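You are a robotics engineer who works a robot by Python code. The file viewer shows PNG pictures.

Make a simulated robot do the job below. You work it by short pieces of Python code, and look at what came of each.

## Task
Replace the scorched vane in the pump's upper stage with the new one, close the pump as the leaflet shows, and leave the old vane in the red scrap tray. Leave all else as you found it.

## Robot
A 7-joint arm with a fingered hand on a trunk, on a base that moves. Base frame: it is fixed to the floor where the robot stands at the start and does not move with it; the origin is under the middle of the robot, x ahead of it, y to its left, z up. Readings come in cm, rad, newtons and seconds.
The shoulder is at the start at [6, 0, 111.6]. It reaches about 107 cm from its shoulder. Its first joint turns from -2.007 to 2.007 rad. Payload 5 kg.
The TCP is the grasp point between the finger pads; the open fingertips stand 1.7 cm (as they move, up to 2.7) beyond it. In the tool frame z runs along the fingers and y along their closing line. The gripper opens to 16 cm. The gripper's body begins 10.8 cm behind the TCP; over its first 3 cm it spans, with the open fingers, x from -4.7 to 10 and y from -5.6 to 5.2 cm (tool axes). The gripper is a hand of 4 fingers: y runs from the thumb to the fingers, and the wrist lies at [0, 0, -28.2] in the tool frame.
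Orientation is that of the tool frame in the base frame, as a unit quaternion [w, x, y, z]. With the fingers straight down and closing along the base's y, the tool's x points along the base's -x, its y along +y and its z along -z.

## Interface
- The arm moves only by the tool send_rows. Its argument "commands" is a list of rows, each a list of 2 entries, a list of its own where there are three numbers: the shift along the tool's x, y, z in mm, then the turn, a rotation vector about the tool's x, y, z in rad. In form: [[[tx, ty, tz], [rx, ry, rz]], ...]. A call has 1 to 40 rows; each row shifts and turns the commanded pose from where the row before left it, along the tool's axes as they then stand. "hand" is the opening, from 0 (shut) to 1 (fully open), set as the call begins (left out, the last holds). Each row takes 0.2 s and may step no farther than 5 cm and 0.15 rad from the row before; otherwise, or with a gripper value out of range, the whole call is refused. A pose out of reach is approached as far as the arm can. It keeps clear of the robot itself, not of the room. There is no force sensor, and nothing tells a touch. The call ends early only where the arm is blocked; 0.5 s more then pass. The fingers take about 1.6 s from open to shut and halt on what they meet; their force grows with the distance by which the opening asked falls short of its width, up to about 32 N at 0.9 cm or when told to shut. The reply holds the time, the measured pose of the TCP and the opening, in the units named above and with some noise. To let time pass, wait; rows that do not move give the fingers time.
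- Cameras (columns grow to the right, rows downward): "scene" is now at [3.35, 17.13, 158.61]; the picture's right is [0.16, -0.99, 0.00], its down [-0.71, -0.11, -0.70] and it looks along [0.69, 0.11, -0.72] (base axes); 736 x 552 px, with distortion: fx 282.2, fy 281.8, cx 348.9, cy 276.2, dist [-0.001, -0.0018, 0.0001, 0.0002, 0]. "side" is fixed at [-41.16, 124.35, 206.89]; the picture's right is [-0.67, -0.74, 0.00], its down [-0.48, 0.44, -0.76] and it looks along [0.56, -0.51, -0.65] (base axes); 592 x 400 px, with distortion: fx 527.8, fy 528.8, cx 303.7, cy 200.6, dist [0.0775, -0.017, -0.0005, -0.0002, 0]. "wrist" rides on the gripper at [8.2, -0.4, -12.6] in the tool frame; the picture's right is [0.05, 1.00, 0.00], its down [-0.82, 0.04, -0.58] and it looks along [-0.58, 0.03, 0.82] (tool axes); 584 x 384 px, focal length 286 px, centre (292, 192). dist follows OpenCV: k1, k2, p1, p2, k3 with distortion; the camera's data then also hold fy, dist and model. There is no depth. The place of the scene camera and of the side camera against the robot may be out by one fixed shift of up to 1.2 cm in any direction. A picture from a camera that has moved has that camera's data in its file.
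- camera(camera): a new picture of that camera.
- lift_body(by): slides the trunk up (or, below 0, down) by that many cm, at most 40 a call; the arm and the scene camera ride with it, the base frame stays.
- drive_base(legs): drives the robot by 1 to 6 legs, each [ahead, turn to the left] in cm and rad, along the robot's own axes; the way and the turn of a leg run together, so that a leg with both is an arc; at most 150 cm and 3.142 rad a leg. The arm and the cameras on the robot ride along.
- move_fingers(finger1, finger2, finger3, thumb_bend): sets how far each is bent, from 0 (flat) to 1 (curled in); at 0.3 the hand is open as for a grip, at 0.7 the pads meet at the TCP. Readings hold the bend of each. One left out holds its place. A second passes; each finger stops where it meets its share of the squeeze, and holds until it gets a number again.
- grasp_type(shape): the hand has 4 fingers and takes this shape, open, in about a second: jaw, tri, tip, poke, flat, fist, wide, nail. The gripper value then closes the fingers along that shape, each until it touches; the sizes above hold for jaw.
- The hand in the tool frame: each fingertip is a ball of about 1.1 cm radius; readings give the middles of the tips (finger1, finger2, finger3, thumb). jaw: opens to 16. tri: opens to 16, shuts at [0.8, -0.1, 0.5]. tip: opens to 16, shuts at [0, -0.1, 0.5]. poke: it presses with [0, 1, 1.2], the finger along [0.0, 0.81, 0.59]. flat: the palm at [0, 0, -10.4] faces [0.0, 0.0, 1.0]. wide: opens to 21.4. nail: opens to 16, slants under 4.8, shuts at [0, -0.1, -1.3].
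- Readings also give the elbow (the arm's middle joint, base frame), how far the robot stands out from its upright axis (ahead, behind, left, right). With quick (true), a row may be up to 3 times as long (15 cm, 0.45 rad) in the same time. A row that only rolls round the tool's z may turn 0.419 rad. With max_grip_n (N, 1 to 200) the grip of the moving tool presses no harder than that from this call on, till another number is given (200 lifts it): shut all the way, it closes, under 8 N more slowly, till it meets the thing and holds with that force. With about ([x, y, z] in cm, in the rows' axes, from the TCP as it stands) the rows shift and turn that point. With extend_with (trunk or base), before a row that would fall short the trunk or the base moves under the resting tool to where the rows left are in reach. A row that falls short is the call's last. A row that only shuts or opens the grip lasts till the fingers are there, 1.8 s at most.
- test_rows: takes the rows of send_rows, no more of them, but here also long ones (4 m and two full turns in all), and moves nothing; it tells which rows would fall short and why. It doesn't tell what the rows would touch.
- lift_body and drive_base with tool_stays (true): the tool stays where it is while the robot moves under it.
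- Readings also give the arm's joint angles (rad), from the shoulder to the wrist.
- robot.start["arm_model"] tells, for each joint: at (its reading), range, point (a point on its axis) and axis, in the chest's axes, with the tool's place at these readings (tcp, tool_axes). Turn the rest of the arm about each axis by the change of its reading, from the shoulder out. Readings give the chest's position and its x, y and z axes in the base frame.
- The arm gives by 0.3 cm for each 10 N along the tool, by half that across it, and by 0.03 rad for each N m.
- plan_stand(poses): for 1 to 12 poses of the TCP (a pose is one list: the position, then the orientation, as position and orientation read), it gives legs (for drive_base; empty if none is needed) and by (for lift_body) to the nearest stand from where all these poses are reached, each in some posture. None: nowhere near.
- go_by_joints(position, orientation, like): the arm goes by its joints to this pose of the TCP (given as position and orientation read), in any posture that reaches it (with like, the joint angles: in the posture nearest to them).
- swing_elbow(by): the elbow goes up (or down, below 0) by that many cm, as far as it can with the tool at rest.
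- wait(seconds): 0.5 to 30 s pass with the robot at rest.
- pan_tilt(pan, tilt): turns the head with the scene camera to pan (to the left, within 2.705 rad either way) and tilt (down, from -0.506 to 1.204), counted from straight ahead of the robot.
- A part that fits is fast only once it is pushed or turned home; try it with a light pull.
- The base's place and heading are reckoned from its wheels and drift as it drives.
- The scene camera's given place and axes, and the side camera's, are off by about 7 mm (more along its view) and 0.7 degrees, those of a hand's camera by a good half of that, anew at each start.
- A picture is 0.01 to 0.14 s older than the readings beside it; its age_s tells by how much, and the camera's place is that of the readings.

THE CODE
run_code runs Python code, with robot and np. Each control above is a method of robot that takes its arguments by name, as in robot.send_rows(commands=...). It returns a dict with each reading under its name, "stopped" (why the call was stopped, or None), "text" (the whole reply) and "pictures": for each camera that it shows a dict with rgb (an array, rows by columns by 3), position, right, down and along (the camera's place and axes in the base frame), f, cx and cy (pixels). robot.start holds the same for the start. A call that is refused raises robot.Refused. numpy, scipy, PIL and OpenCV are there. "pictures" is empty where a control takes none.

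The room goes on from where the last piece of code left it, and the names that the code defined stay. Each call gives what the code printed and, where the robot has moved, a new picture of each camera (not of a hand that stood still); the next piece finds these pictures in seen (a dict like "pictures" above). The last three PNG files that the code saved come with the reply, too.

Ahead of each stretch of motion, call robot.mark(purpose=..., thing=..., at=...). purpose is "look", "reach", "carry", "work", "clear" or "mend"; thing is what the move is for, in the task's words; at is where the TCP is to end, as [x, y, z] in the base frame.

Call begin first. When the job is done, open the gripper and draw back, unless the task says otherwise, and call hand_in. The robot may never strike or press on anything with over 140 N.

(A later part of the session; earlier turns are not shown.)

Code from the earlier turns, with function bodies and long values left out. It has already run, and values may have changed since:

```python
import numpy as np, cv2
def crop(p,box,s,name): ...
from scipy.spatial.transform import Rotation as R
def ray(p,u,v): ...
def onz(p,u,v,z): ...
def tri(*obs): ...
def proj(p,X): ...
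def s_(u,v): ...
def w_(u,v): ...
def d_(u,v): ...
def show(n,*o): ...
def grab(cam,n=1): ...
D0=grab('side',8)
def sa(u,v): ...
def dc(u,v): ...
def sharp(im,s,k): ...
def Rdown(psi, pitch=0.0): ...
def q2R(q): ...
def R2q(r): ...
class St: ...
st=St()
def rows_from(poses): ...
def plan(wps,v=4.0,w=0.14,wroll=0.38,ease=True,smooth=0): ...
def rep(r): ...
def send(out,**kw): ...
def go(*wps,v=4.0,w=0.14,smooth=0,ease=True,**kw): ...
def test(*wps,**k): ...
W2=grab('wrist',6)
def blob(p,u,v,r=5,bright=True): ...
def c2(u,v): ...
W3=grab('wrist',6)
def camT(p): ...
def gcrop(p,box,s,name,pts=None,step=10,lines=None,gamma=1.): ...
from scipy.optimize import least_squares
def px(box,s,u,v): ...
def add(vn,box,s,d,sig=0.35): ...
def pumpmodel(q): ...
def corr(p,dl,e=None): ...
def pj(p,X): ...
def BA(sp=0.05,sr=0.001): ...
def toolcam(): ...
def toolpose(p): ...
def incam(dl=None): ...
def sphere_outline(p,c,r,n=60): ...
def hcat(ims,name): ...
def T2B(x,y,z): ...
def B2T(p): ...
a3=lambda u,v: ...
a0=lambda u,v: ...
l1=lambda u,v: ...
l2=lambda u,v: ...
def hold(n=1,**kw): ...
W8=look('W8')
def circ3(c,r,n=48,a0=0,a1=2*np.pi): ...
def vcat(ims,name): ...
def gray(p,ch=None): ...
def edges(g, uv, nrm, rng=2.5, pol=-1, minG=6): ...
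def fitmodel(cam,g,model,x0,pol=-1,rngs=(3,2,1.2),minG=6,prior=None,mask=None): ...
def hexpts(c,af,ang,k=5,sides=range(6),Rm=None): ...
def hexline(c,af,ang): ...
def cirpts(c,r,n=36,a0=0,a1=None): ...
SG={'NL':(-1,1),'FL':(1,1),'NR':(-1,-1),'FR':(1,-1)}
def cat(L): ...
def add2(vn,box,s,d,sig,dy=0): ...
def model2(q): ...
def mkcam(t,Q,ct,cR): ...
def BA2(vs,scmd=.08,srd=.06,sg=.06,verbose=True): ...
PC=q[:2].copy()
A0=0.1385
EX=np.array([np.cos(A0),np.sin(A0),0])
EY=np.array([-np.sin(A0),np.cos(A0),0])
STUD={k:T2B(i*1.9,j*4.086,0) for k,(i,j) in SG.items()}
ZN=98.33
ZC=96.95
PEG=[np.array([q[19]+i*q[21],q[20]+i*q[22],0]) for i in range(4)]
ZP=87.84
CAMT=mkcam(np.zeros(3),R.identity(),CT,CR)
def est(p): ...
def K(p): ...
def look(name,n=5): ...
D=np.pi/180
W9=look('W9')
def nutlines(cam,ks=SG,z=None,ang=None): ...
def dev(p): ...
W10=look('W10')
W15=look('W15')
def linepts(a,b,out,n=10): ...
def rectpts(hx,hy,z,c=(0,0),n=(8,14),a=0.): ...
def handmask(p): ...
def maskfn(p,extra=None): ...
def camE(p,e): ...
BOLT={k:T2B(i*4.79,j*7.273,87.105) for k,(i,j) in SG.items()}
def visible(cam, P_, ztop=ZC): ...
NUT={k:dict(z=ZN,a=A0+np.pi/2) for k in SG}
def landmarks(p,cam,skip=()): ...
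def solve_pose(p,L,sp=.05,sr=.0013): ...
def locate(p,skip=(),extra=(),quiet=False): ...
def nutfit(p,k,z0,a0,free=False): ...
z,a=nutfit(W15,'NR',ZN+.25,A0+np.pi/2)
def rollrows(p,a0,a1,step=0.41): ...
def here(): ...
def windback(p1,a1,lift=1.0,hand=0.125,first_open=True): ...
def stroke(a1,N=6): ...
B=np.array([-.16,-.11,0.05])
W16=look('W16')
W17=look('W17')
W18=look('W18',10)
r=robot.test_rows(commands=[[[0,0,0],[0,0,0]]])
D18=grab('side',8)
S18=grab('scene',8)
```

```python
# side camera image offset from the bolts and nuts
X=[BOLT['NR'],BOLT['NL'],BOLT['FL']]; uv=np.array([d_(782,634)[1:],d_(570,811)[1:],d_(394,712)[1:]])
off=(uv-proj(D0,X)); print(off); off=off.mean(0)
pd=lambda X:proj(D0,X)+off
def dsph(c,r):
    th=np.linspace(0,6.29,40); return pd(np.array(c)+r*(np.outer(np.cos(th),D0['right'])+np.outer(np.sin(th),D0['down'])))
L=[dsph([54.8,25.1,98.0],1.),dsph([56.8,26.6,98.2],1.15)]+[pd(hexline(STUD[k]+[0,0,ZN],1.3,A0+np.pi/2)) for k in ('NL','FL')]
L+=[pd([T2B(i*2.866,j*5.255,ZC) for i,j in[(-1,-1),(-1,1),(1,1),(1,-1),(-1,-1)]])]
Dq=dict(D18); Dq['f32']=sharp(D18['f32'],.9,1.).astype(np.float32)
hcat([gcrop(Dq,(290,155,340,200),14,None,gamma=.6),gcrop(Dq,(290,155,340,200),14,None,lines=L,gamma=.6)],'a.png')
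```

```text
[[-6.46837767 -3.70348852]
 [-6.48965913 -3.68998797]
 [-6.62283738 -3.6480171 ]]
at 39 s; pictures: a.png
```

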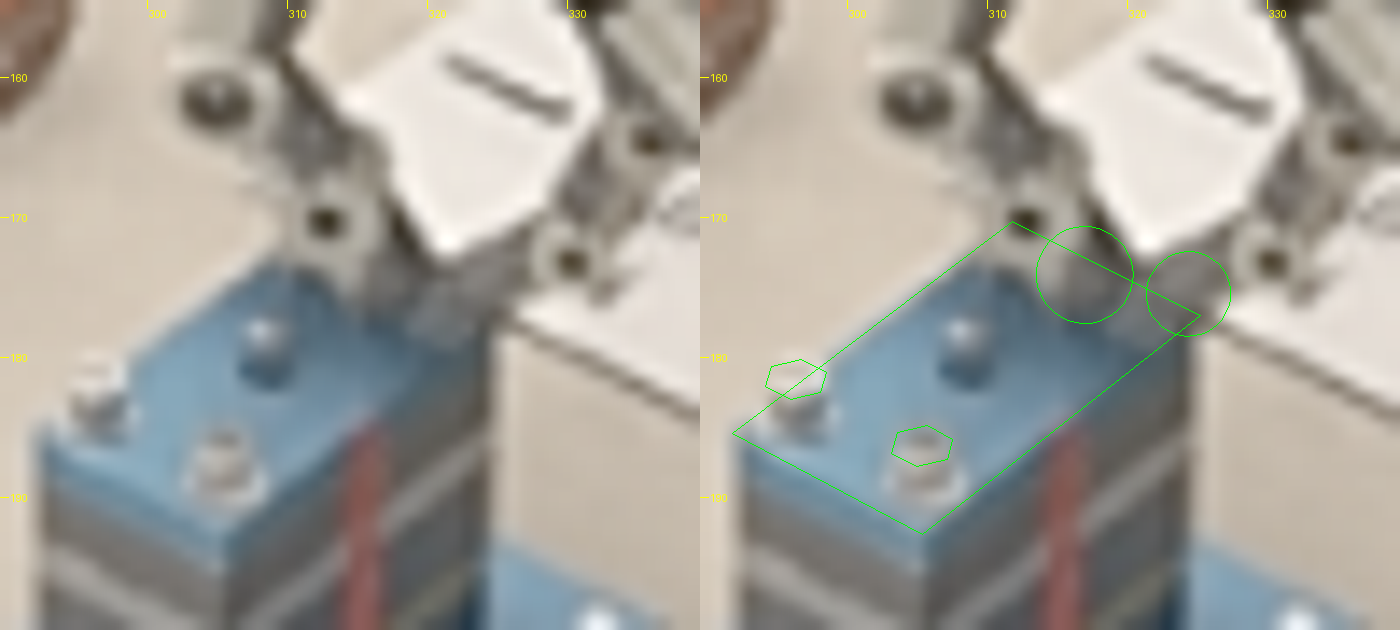

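```python
r=send(rollrows(st.p,st.psi,A0+60*D)); print(r['fingertips'],r['joint angles'])
W19=look('W19')
r=windback(STUD['NR']+[0,0,98.62]-np.array([-.12,-.1,.05]),A0-240*D)
W20=look('W20'); locate(W20,['NR']); z,a=nutfit(W20,'NR',98.6,A0+np.pi/2)
hcat([gcrop(w,(235,120,355,215),6,None,pts=pj(CAMT,[[0,0,0.3]]),gamma=.7) for w in (W19,W20)],'a.png')
```

```text
t 42.1 pos [55.86, 25.93, 98.7] err [-0.03 -0.01  0.15] rot [-0.001 -0.01   0.001] w 0.47 stop None
[[3.02, 9.57, 0.49], [0.01, 1.24, 0.54], [-3.02, 9.46, 0.45], [-0.06, -1.29, 0.45]] [0.002, 0.538, 0.641, 1.674, -0.705, 1.23, -2.342]
W19 tool [-1.79 -3.98 98.63] dev [-0.069  0.012  0.082] [-1.6 -2.9  1.8]
t 47.0 pos [55.92, 25.99, 98.57] err [ 0.07  0.06 -0.  ] rot [ 0.004 -0.002 -0.002] w 2.12 stop None
W20 tool [-1.71 -4.02 98.6 ] dev [ 0.062 -0.007  0.034] [ 3.6 -2.4 -2.9]
  loc ['bNR', 'bFR', 'nNL'] shift [-0.04  -0.006 -0.001] res 0.8 tool [-1.75 -4.02 98.6 ] dev [ 0.022 -0.013  0.033]
  nut NR top 98.536 rise 0.206 angle off 2.3 side -0.019 29 0.14
at 47 s; pictures: scene, wrist, side, a.png
```

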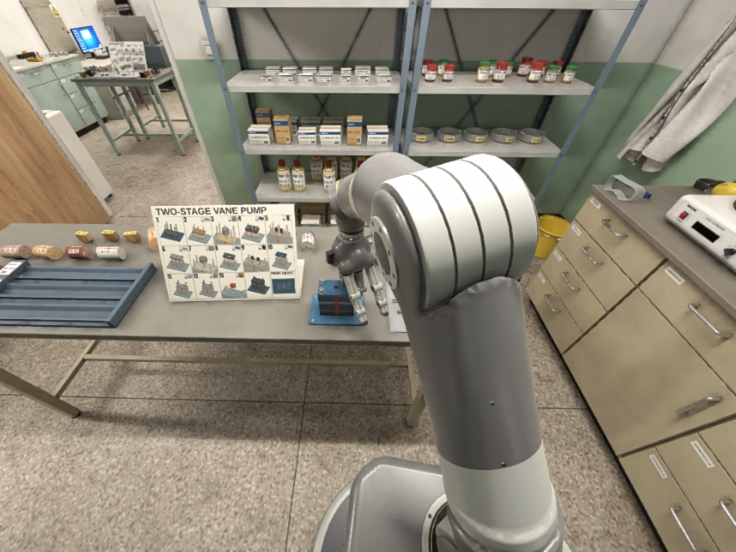

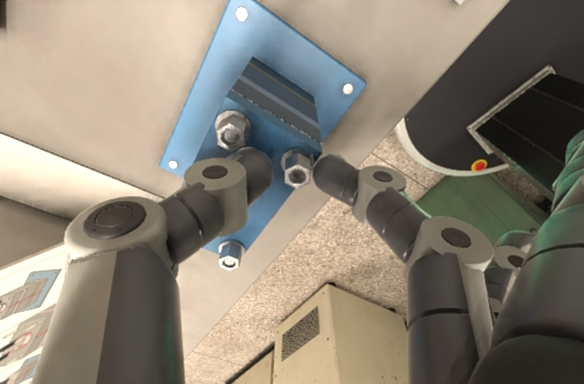

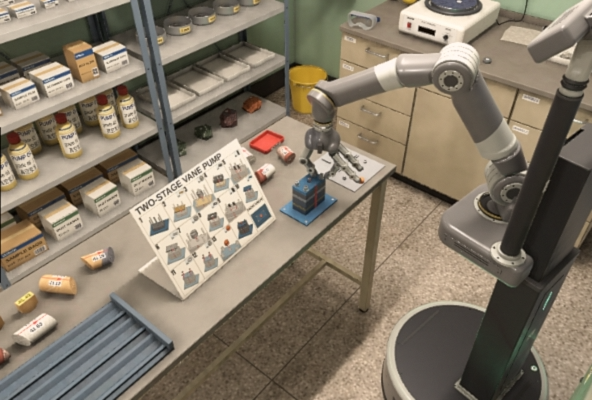

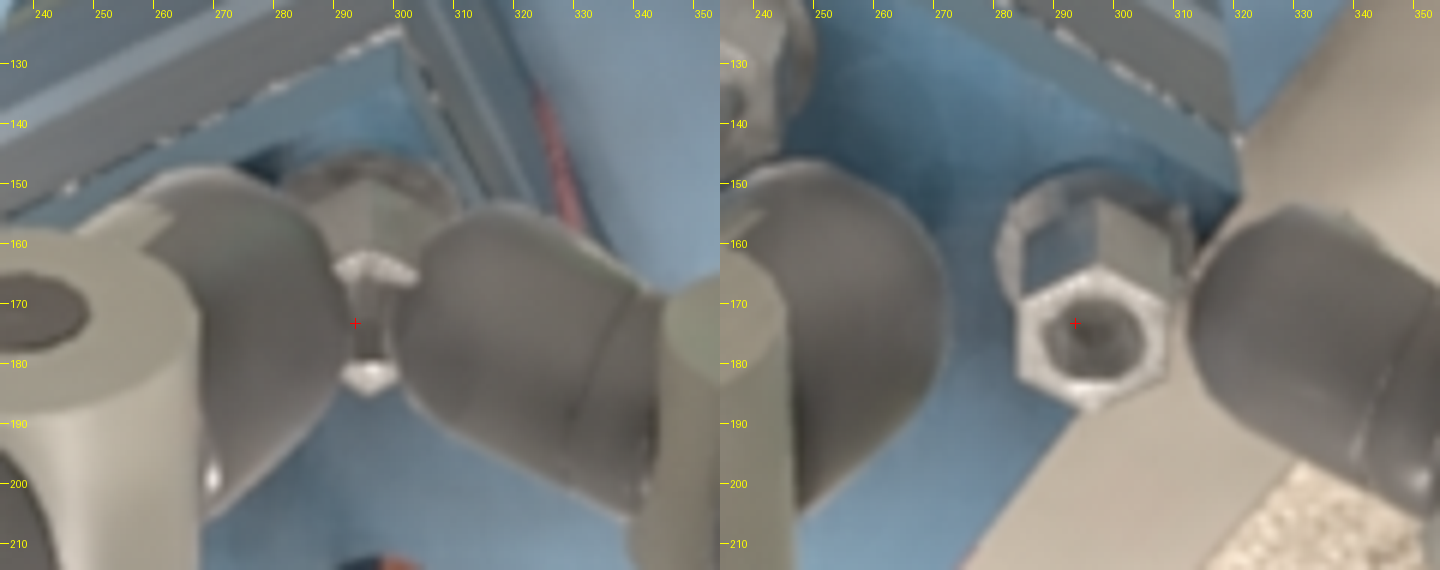

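```python
NUT['NR']=dict(z=z,a=a)
B=np.array([-.02,-.01,.04])
p1=STUD['NR']+[0,0,98.62]-B
r=send(np.vstack([np.r_[p1,st.psi,0],np.r_[p1,st.psi,0],np.r_[p1,st.psi,0],rollrows(p1,st.psi,A0+60*D)]),hand=0.05,max_grip_n=8); print(r['fingertips'],r['joint angles'])
W21=look('W21')
o=rollrows(st.p,st.psi,A0-300*D); print(robot.test_rows(commands=rows_from([(a[:3],Rdown(a[3],a[4])) for a in o]))['text'])
gcrop(W21,(235,120,355,215),8,'a.png',pts=pj(CAMT,[[0,0,0.3]]),gamma=.7)
```

```text
t 51.0 pos [55.61, 25.8, 98.74] err [-0.14 -0.04  0.16] rot [-0.004 -0.005  0.004] w 0.57 stop None
[[3.06, 11.77, -0.91], [-0.04, 1.31, 0.65], [-2.99, 11.82, -0.91], [-0.04, -1.63, 0.37]] [0.019, 0.539, 0.661, 1.682, -0.716, 1.232, -2.335]
W21 tool [-2.02 -4.12 98.6 ] dev [-0.136 -0.058  0.019] [-2.5 -4.8  0.6]
every row is in reach
fingertips at the last pose, as now bent (base frame): [[44.1, 27.2, 99.1], [54.6, 26.2, 98.0], [46.3, 32.8, 99.1], [57.1, 25.2, 98.2]]
at 52 s; pictures: scene, wrist, side, a.png
```

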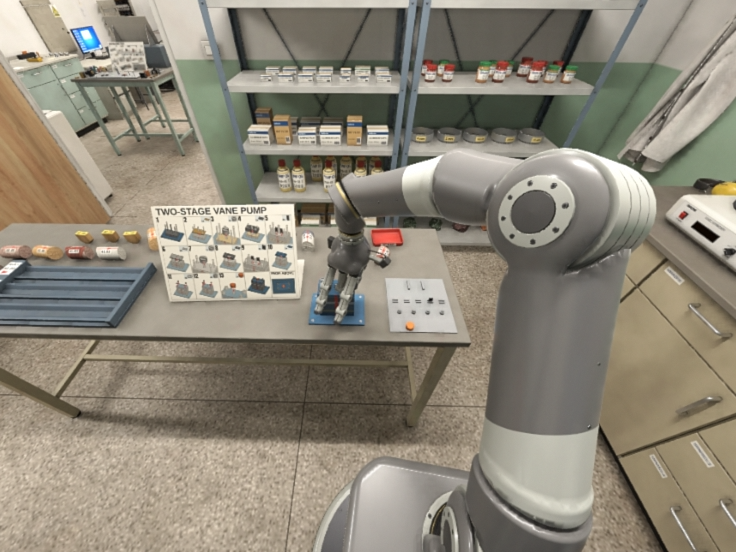

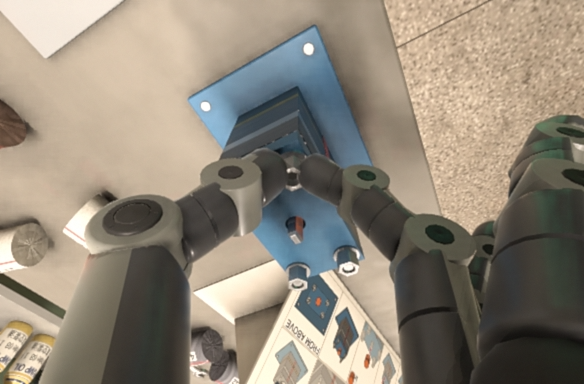

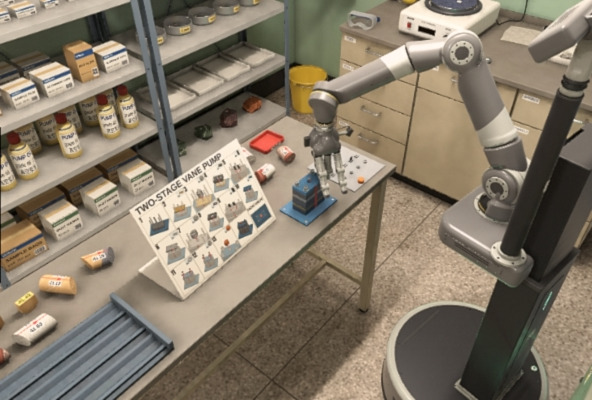

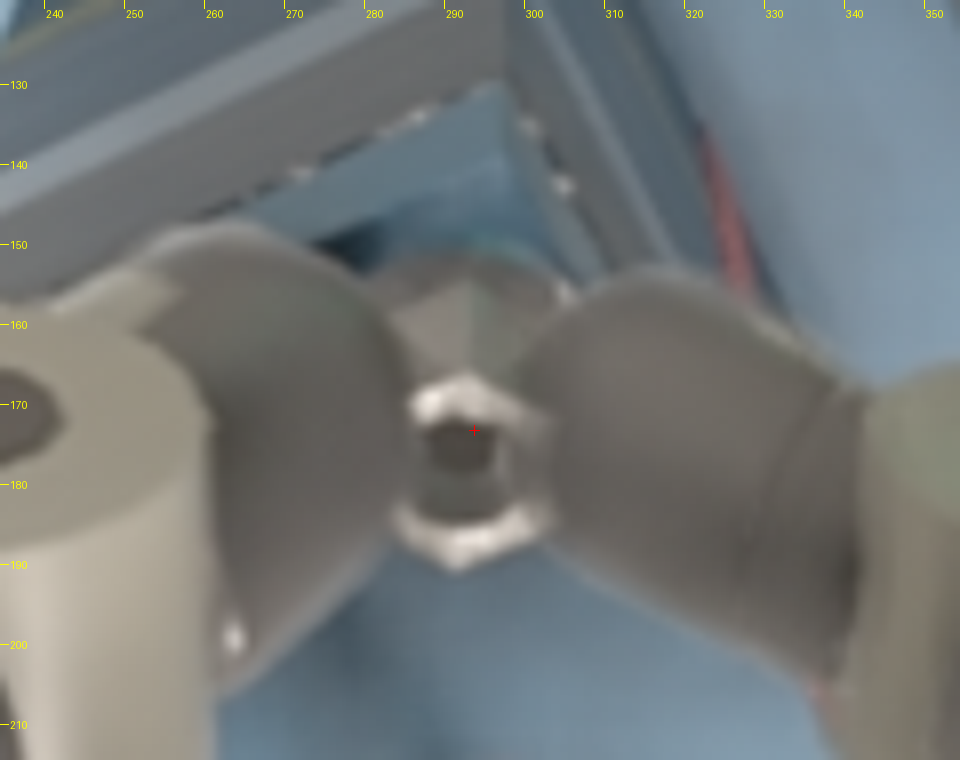

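```python
B=np.array([-.07,-.03,.04])
r=windback(STUD['NR']+[0,0,98.72]-B,A0-300*D,lift=1.2); print(r['joint angles'])
W22=look('W22'); locate(W22,['NR']); z,a=nutfit(W22,'NR',98.64,A0+np.pi/2)
gcrop(W22,(235,120,355,215),8,'a.png',pts=pj(CAMT,[[0,0,0.3]]),gamma=.7,lines=[pj(W22['cam'],circ3(STUD['NR']+[0,0,ZC+.17],.88))])
```

```text
t 57.6 pos [55.78, 25.87, 98.75] err [-0.02  0.01  0.07] rot [0.001 0.003 0.003] w 2.16 stop None
[-1.293, 0.824, -1.222, 1.67, 0.386, 1.484, 2.983]
W22 tool [-1.87 -4.01 98.7 ] dev [-0.047  0.05   0.023] [0.7 1.6 1.8]
  loc ['bNR', 'bFR', 'nNL', 'nFL'] shift [-0.008 -0.024  0.021] res 0.7 tool [-1.88 -4.03 98.72] dev [-0.055  0.026  0.044]
  nut NR top 98.673 rise 0.343 angle off -1.6 side -0.005 30 0.07
at 58 s; pictures: scene, wrist, side, a.png
```

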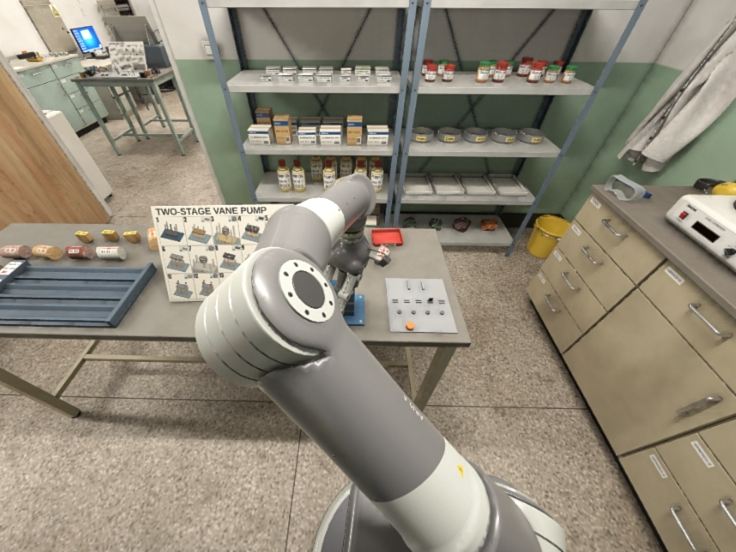

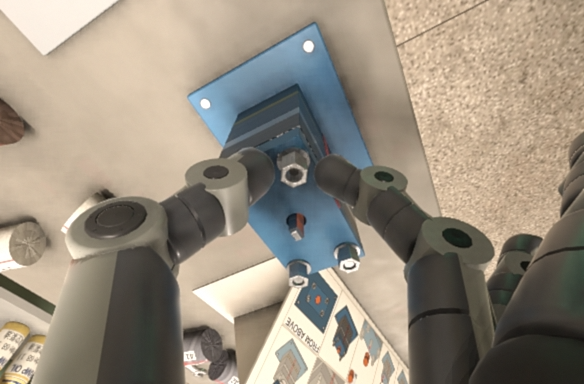

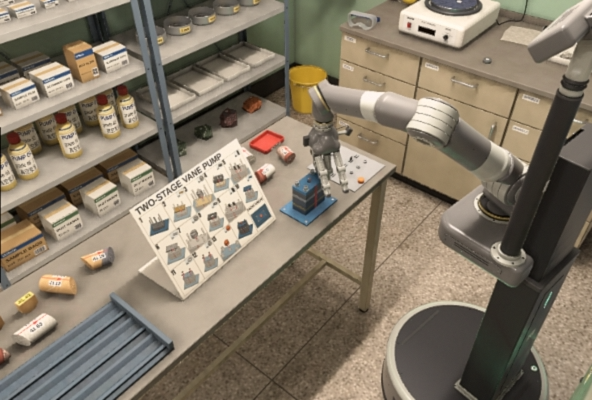

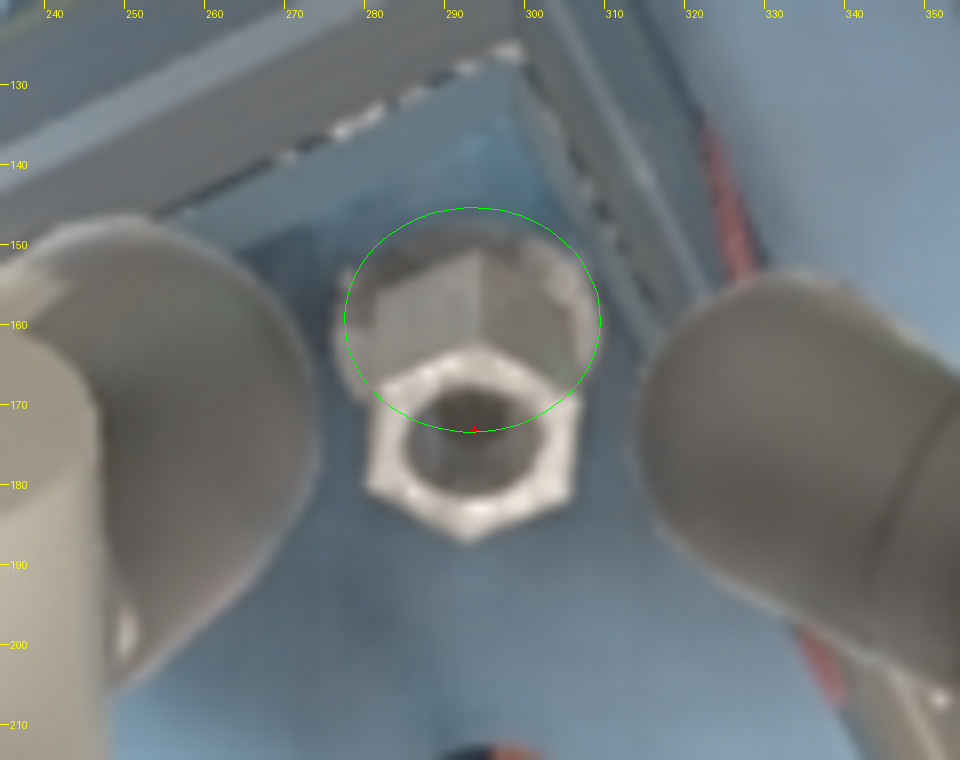

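```python
def rectline(hx,hy,z,c=(0,0),a=0):
    ex=np.cos(a)*EX+np.sin(a)*EY; ey=-np.sin(a)*EX+np.cos(a)*EY; c=T2B(c[0],c[1],z)
    return np.array([c+i*hx*ex+j*hy*ey for i,j in[(-1,-1),(-1,1),(1,1),(1,-1),(-1,-1)]])
def ov(w): return [pj(w['cam'],circ3(STUD['NR']+[0,0,ZC+.17],.88)),pj(w['cam'],rectline(2.866,5.255,ZC))]
hcat([gcrop(w,(255,110,335,195),9,None,gamma=.6,lines=ov(w)) for w in (W15,W22)],'a.png')
hcat([gcrop(w,(255,110,335,195),9,None,gamma=.6) for w in (W15,W22)],'b.png')
hcat([gcrop(w,(255,110,335,195),9,None,gamma=.6,lines=ov(w)) for w in (W10,W20)],'c.png')
```

```text
at 58 s; pictures: a.png, b.png, c.png
```

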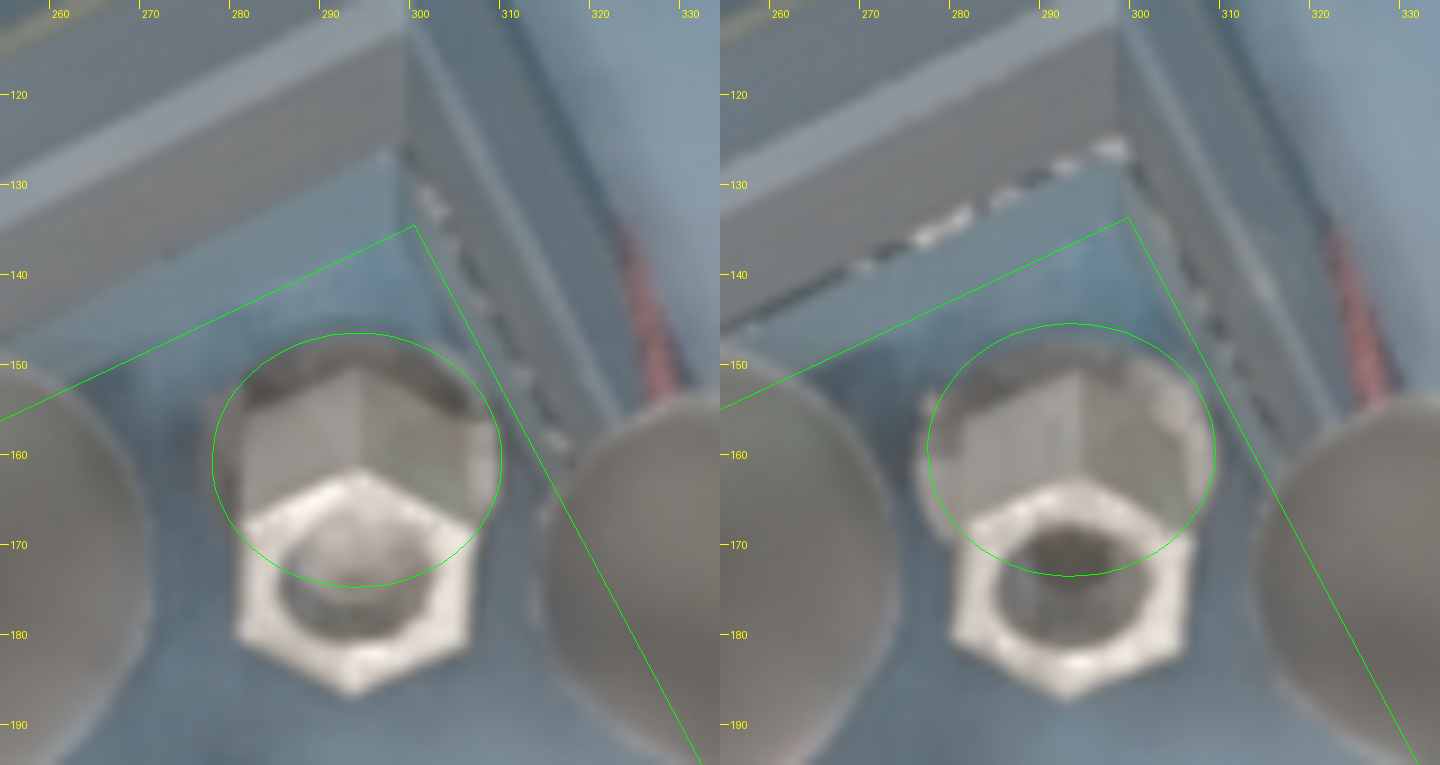

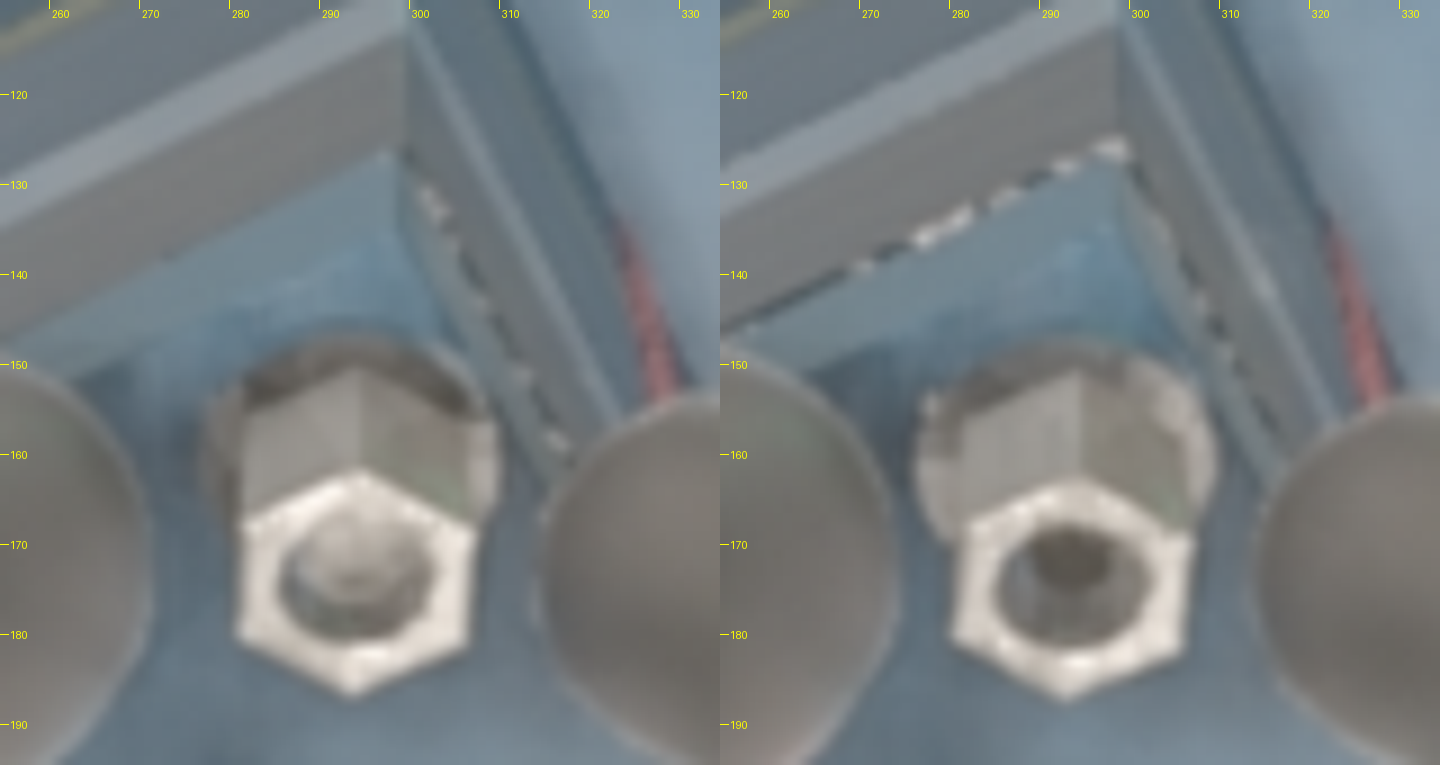

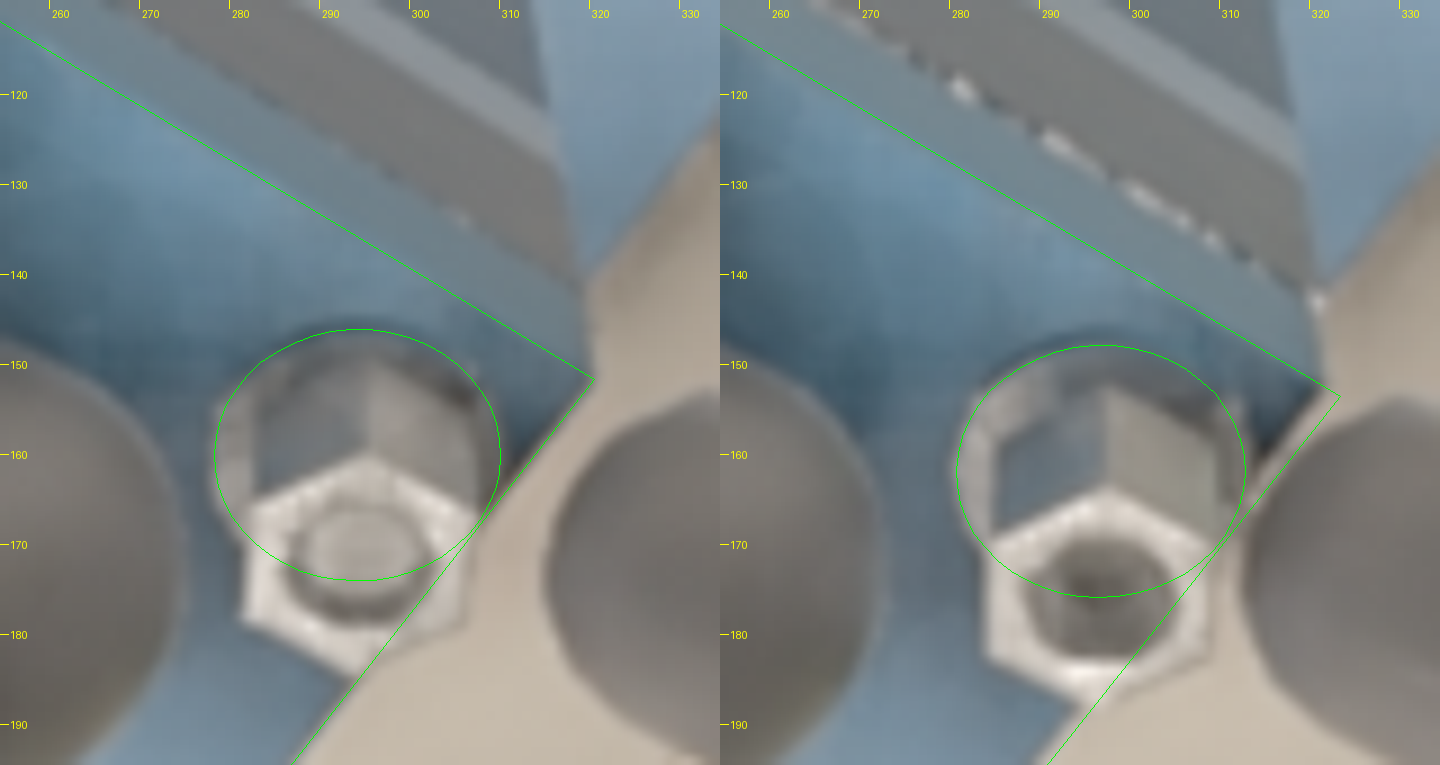

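```python
cnt=[22]
def lk(skip=(),n=4,quiet=False):
    cnt[0]+=1; p=look('W%d'%cnt[0],n); locate(p,skip,quiet=quiet); return p
def strip(ps,name,box=(245,125,345,210),s=4.5,gamma=.7): hcat([gcrop(p,box,s,None,gamma=gamma,step=0) for p in ps],name)
ps=[]
ztop=z
for it in range(2):
    a0=st.psi
    r=stroke(A0+60*D,N=10); print(r['fingertips'][1],r['fingertips'][3])
    zexp=ztop+0.125*(A0+60*D-a0)/(2*np.pi)
    r=windback(STUD['NR']+[0,0,zexp+0.08]-B,A0-240*D,lift=1.0)
    p=lk(['NR']); z,a=nutfit(p,'NR',zexp,A0+np.pi/2); print('expected',zexp); ztop=zexp; ps.append(p)
strip(ps,'a.png',s=7)
```

```text
t 62.4 pos [55.68, 25.9, 98.73] err [-0.12  0.04  0.05] rot [ 0.002 -0.003  0.01 ] w 1.18 stop None
[0.0, 1.42, 0.48] [-0.03, -1.72, 0.35]
t 67.1 pos [55.67, 25.96, 98.96] err [-0.13  0.1   0.12] rot [0.001 0.002 0.005] w 2.19 stop None
W23 tool [-2.01 -4.   98.9 ] dev [-0.187  0.038  0.063] [0.8 0.6 3.2]
  loc ['bNR', 'nNL'] shift [ 0.019 -0.056 -0.061] res 0.5 tool [-2.   -4.06 98.84] dev [-0.168 -0.017  0.002]
  nut NR top 98.796 rise 0.466 angle off -2.0 side -0.006 29 0.12
expected 98.79845921157083
t 71.1 pos [55.7, 25.98, 99.0] err [-0.1   0.12  0.16] rot [ 0.003 -0.001  0.005] w 0.98 stop None
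[-0.03, 1.34, 0.64] [-0.02, -1.7, 0.42]
t 75.7 pos [55.86, 25.97, 98.9] err [ 0.06  0.11 -0.04] rot [ 0.     0.    -0.001] w 1.96 stop None
W24 tool [-1.87 -3.92 98.87] dev [-0.06  0.14 -0.07] [-0.1 -1.6 -0.4]
  loc ['bNR', 'nNL'] shift [ 0.011  0.003 -0.012] res 0.4 tool [-1.86 -3.92 98.86] dev [-0.049  0.143 -0.082]
  nut NR top 98.819 rise 0.489 angle off -0.3 side 0.028 29 0.19
expected 98.9026258782375
at 76 s; pictures: scene, wrist, side, a.png
```

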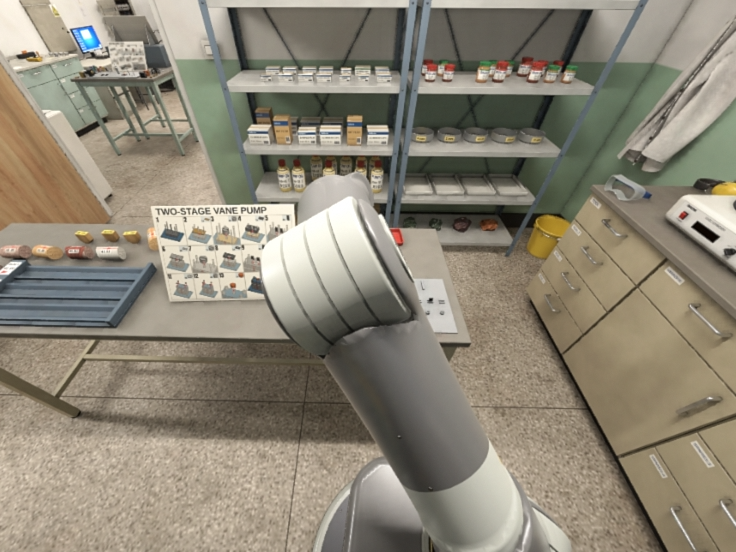

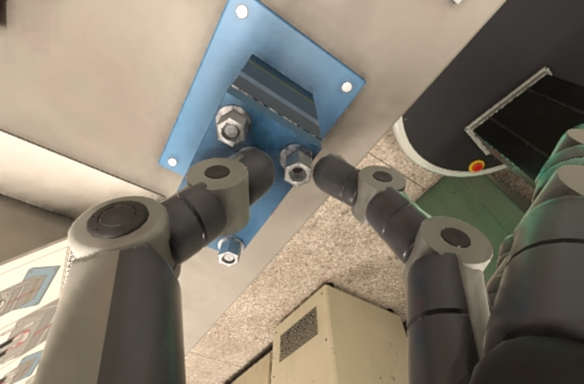

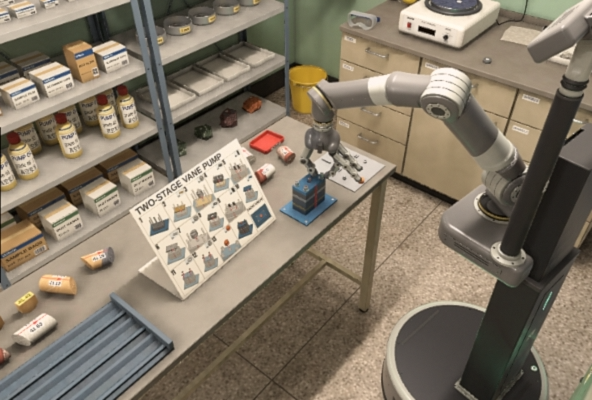

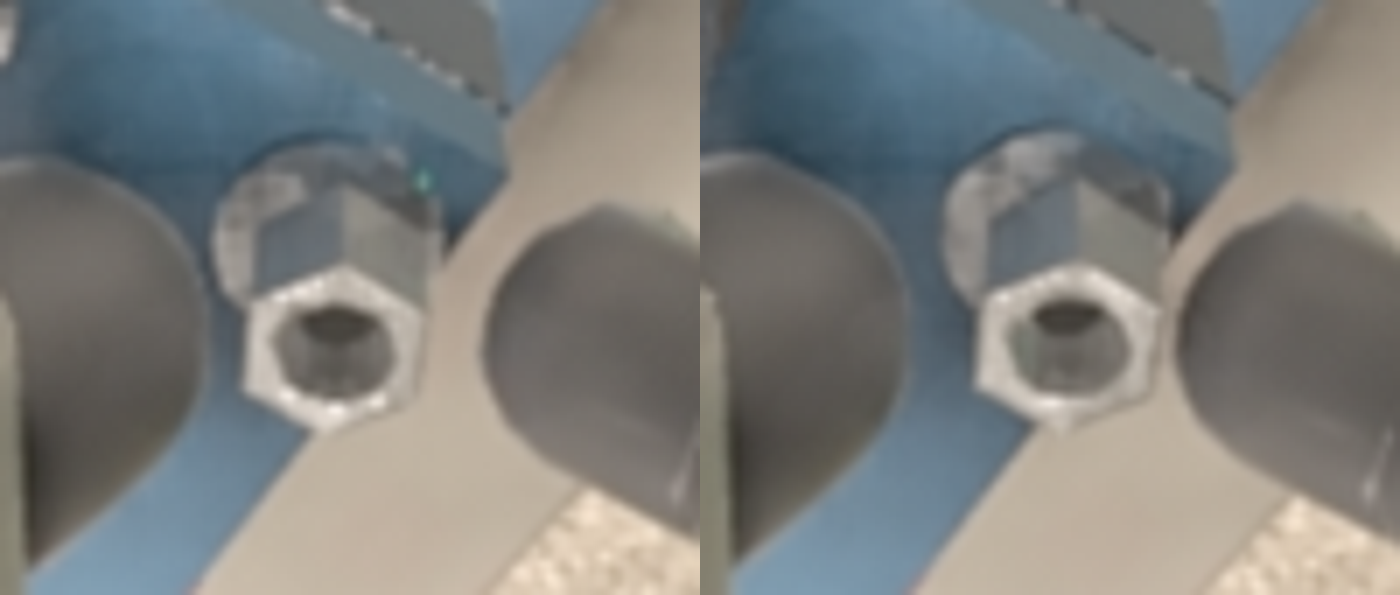

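```python
r=stroke(A0+60*D,N=8); print(r['fingertips'][1],r['fingertips'][3])
pa=lk(['NR']); nutfit(pa,'NR',98.95,A0+np.pi/2)
r=go((st.p+[0,0,0.3],st.psi)); print(r['fingertips'][1],r['fingertips'][3])
pb=lk(['NR']); nutfit(pb,'NR',99.1,A0+np.pi/2)
strip([pa,pb],'a.png',s=7)
```

```text
t 79.8 pos [55.63, 25.78, 98.99] err [-0.17 -0.08  0.05] rot [-0.001  0.004  0.012] w 0.93 stop None
[-0.05, 1.41, 0.59] [0.02, -1.7, 0.39]
W25 tool [-1.98 -4.   99.  ] dev [-0.163  0.041  0.053] [-0.6  2.7 10. ]
  loc ['bNR', 'bFR', 'nNL', 'nFL'] shift [ 0.043  0.023 -0.051] res 0.9 tool [-1.94 -3.99 98.94] dev [-0.12   0.064  0.001]
  nut NR top 98.898 rise 0.568 angle off 0.0 side 0.053 20 0.06
t 80.3 pos [55.69, 25.82, 99.27] err [-0.11 -0.04  0.03] rot [0.001 0.003 0.004] w 0.93 stop None
[-0.05, 1.41, 0.59] [0.02, -1.7, 0.39]
W26 tool [-1.93 -4.05 99.25] dev [-0.108  0.002  0.007] [0.1 1.8 3.5]
  loc ['bNR', 'bFR', 'nNL', 'nFL'] shift [ 0.012 -0.027 -0.024] res 0.9 tool [-1.92 -4.08 99.23] dev [-0.096 -0.024 -0.017]
  nut NR top 99.042 rise 0.712 angle off -1.1 side 0.017 20 0.17
at 80 s; pictures: scene, wrist, side, a.png
```

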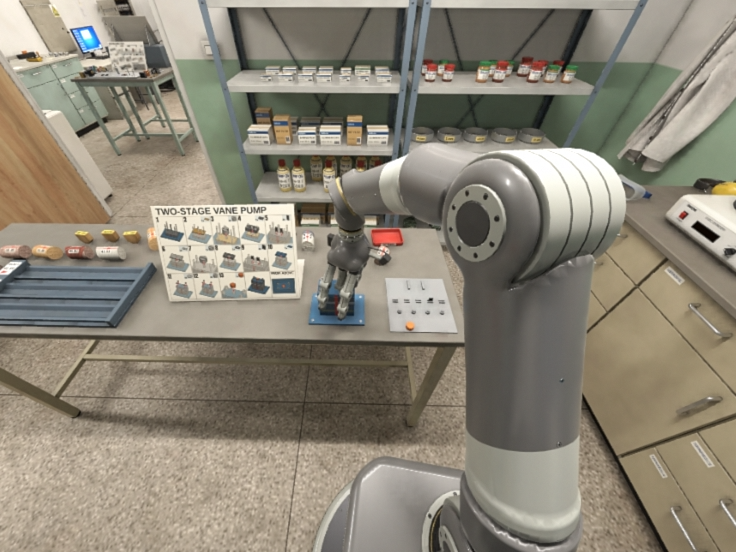

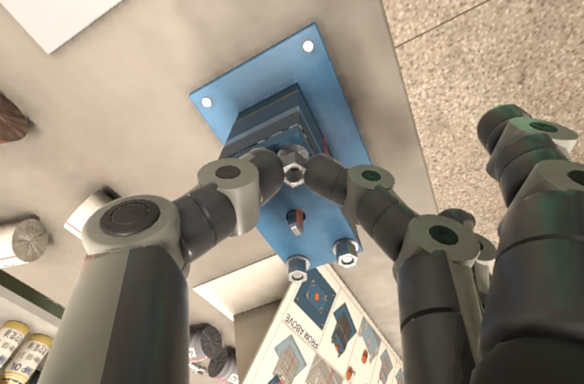

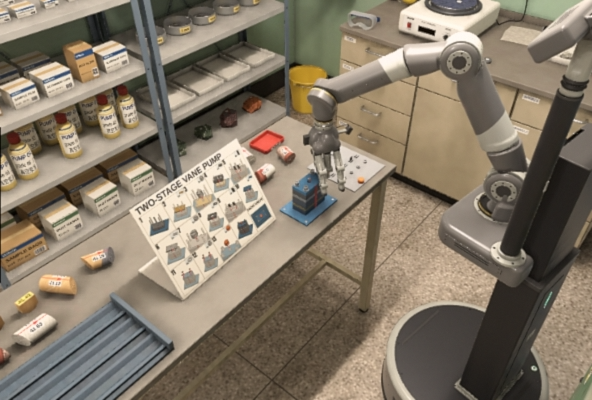

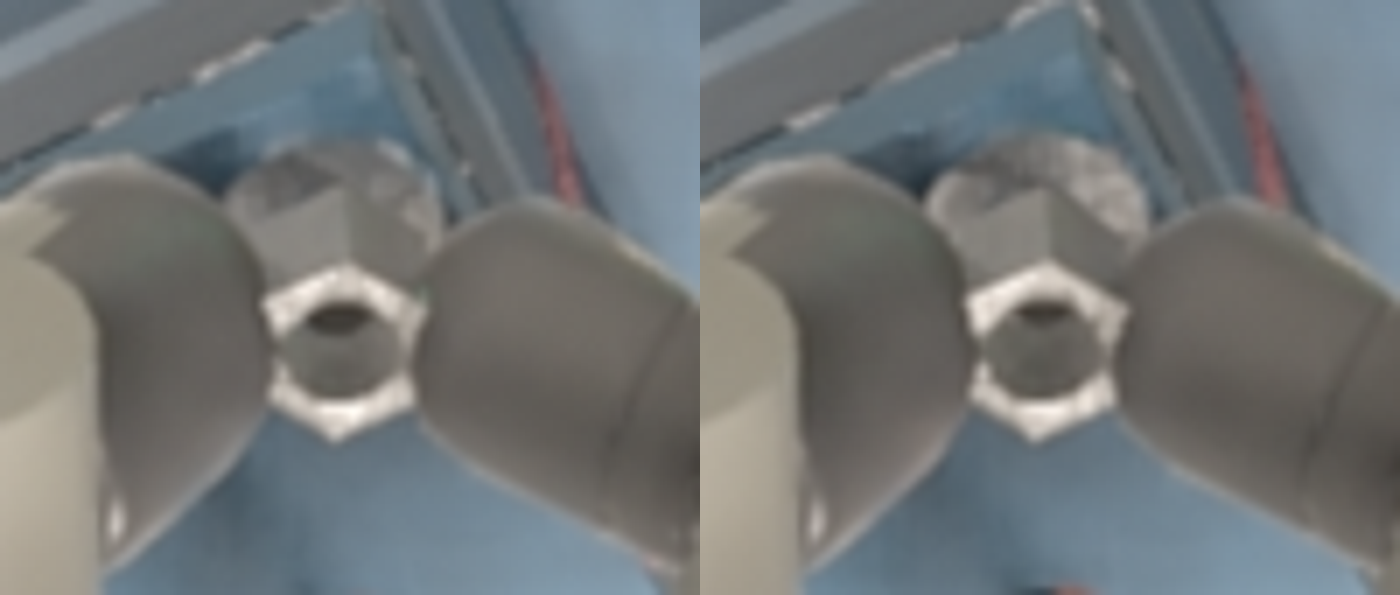

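```python
nt=pa['Q'].inv().apply(STUD['NR']+[0,0,98.9]-pa['t']); print('nut top in tool',nt)
L=[]; ex=[]
cam=K(W8); g=gray(W8)
for i,(u,v) in enumerate([px((222,25),8.5,203,268),px((222,25),8.5,1112,322),px((420,35),8.5,321,845-552),px((420,35),8.5,1201,893-552)]):
    ex.append(('p%d'%i,PEG[i]+[0,0,ZP],np.array([u,v]),.3))
cam=locate(W8,skip=list(SG),extra=ex)
for i in (2,3):
    dv=cam['position']-PEG[i]; a=np.arctan2(dv[1],dv[0])
    for nm,z0,r0,pol in [('base',86.56,.66,1),('shoulder',87.2,.66,-1),('pinbase',87.2,.32,1),('top',87.84,.32,-1)]:
        x,inf=fitmodel(cam,g,lambda x:cirpts(PEG[i]+[0,0,x[0]],x[1],16,a-1.3,a+1.3),[z0,r0],pol=pol,rngs=(2,1.5,1),prior=[.5,.2]); print(i,nm,x.round(3),inf['n'],round(inf['rms'],2))
        L.append(pj(cam,circ3(PEG[i]+[0,0,x[0]],x[1])))
gcrop(W8,(420,35,580,100),8.5,'a.png',lines=L)
```

```text
nut top in tool [ 0.06929223 -0.0807252   0.04384131]
  loc ['p0', 'p1', 'p2', 'p3'] shift [-0.002  0.007 -0.025] res 1.0 tool [ -6.39 -21.64  88.31] dev [-0.243 -0.134  0.012]
2 base [86.677  0.637] 16 0.19
2 shoulder [87.29   0.624] 16 0.08
2 pinbase [87.492  0.351] 16 0.19
2 top [87.777  0.322] 16 0.05
3 base [86.703  0.651] 16 0.14
3 shoulder [87.297  0.607] 16 0.11
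3 pinbase [87.383  0.493] 12 0.08
3 top [87.785  0.301] 16 0.12
at 80 s; pictures: a.png
```

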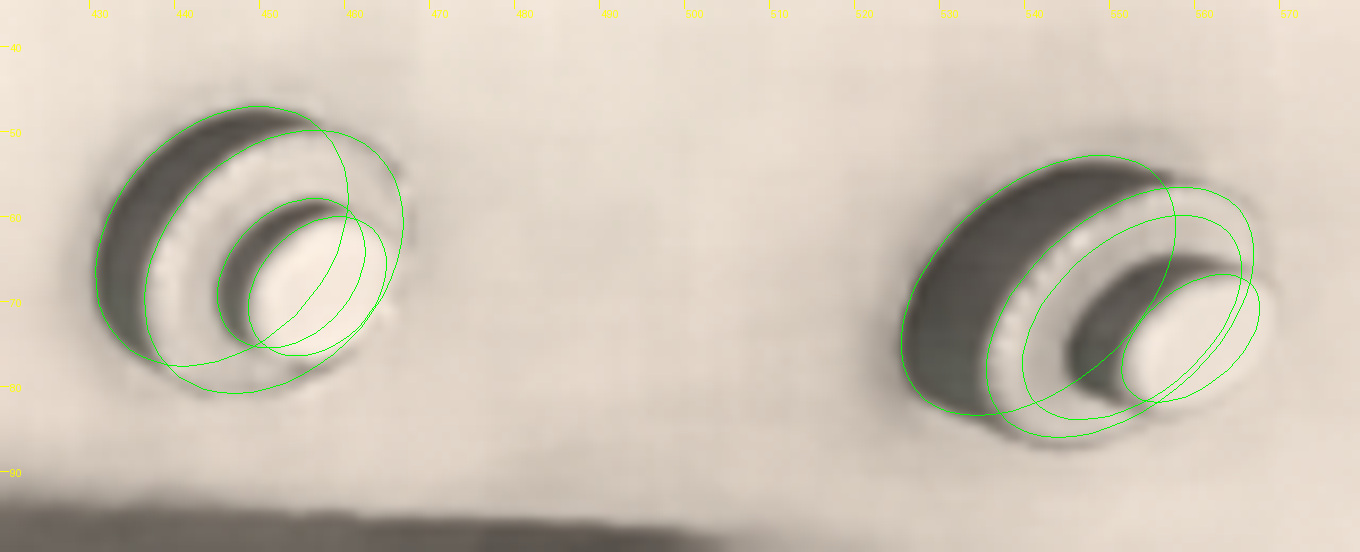

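```python
def seg(a,b,r0,r1,n=5): return [np.r_[np.array(a)+(np.array(b)-np.array(a))*s,r0+(r1-r0)*s] for s in np.linspace(0,1,n)]
def handsph(w=2.,holding=None):
    S_=[]
    for sx in(-3,3):
        if holding in (None,False): S_+=seg((sx,12.4,-1.4),(sx,4.5,-10.5),1.15,1.6,8)
        if holding in (None,True): S_+=seg((sx,9.5,.5),(sx,9.6,-2.5),1.15,1.4,3)+seg((sx,9.6,-2.5),(sx,4.5,-10.5),1.5,1.7,6)
    for x in(-3.5,0,4,8.5):
        for y in(-4,0,4): S_+=[np.array([x,y,-12.4,1.7]),np.array([x,y,-15.5,1.9])]
    yf=w/2+1.1; yt=w/2+1.3
    P_=seg((0,yf,.6),(0,yf+1.4,-2.3),1.1,1.35,3)+seg((0,yf+1.4,-2.3),(0,yf+3.5,-5.5),1.35,1.5,3)+seg((0,-yt,.4),(0,-yt-1.1,-2.2),1.25,1.55,3)+seg((0,-yt-1.1,-2.2),(0,-yt-4.2,-5),1.55,2.,4)
    return np.array(S_),np.array(P_)
OBS={'pump':((-2.9,-5.3,86),(2.9,5.3,98.35)),'base':((-6,-8.5,86),(6,8.5,87.15)),'table':((-11,-45,80),(50,100,86.6)),
     'core1':((15.5,-9.5,86),(22.5,1.5,91.3)),'core2':((19,-20,86),(29,-11,91.3)),'vane':((3.2,-30.6,86),(3.9,-29,88.6))}
LEAF=np.array([[3.85+(z-86.88)*.572,12.46+(z-86.88)*.078+y,z] for z in np.arange(87,113,.5) for y in np.arange(0,12,.5)])
LEAF[:,0]-=0.15+ (LEAF[:,1]-12.46)*0.06
def clear(o,w=2.,holding=None,pinch=False,verbose=True):
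    S_,P_=handsph(w,holding); 
    if pinch: S_=np.vstack([S_,P_])
    o=np.vstack([here(),o]); oo=np.vstack([o[:-1]+(o[1:]-o[:-1])*s for s in(0,.33,.66)]+[o[-1:]]); res={}
    for a in oo:
        X=a[:3]+Rdown(a[3],a[4]).apply(S_[:,:3]); d=X-np.r_[PC,0]; X=np.stack([d@EX,d@EY,d[:,2]],1)
        for k,(lo,hi) in OBS.items():
            res[k]=min(res.get(k,99),(np.linalg.norm(np.maximum(0,np.maximum(lo-X,X-hi)),axis=1)-S_[:,3]).min())
        res['leaf']=min(res.get('leaf',99),(np.linalg.norm(X[:,None]-LEAF[None],axis=2).min(1)-S_[:,3]).min())
    if verbose: print('clear',{k:round(float(v),1) for k,v in res.items() if v<4})
    return res
for nm,w,uv in [('core1',W3,[(513,63),(563,95),(530,163),(481,153)]),('core2',W2,[(228,262),(250,247),(262,280),(243,294)])]:
    print(nm,[B2T(onz(K(w),*a,88.5)) for a in uv])
PS=A0-90*D
tgt=PEG[0]+[0,0,89.6]-Rdown(PS).apply(nt*[1,1,0])
o=plan([(st.p+[0,0,2.2],st.psi),(T2B(-1.2,-17,101),A0-45*D),(tgt+[0,0,3],PS),(tgt,PS)],smooth=1.5); clear(o,1,True); print(len(o))
```

```text
core1 [array([18.8,  3.7, 88.5]), array([24.88,  1.21, 88.5 ]), array([25.69, -6.07, 88.5 ]), array([19.84, -5.15, 88.5 ])]
core2 [array([ 20.07, -16.37,  88.5 ]), array([ 19.08, -11.34,  88.5 ]), array([ 26.63, -14.25,  88.5 ]), array([ 28.16, -19.35,  88.5 ])]
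clear {'pump': 1.1, 'table': 1.4}
22
at 80 s; pictures: none, as the robot has not moved
```

```python
OBS['core1']=((18,-7,86),(26.5,4.5,91.5)); OBS['core2']=((18.5,-20,86),(29,-11,91.5))
NUT['NR']=None
robot.mark(purpose='carry',thing='near right nut',at=list(PEG[0]+[0,0,88.6]))
r=send(o); print(r['fingertips'],r['joint angles'])
cnt[0]+=1; p=look('W%d'%cnt[0]); cam=K(p)
def peglines(cam,idx=range(4)):
    L=[]
    for i in idx: L+=[pj(cam,circ3(PEG[i]+[0,0,ZP],.32)),pj(cam,circ3(PEG[i]+[0,0,87.35],.64))]
    return L
gcrop(p,(225,115,365,290),6,'a.png',lines=peglines(cam),gamma=1.)
```

```text
t 85.3 pos [59.15, 10.54, 89.79] err [ 0.34 -0.25  0.19] rot [-0.001 -0.002  0.009] w 0.94 stop None
[[3.04, 9.55, 0.37], [0.04, 1.54, 0.64], [-3.0, 9.5, 0.38], [0.02, -1.7, 0.39]] [-0.412, 0.555, -0.272, 1.808, -0.049, 0.937, -0.356]
W27 tool [ -0.72 -19.69  89.76] dev [ 0.236 -0.253  0.156] [-0.9 -1.   6.6]
at 85 s; pictures: scene, wrist, side, a.png
```

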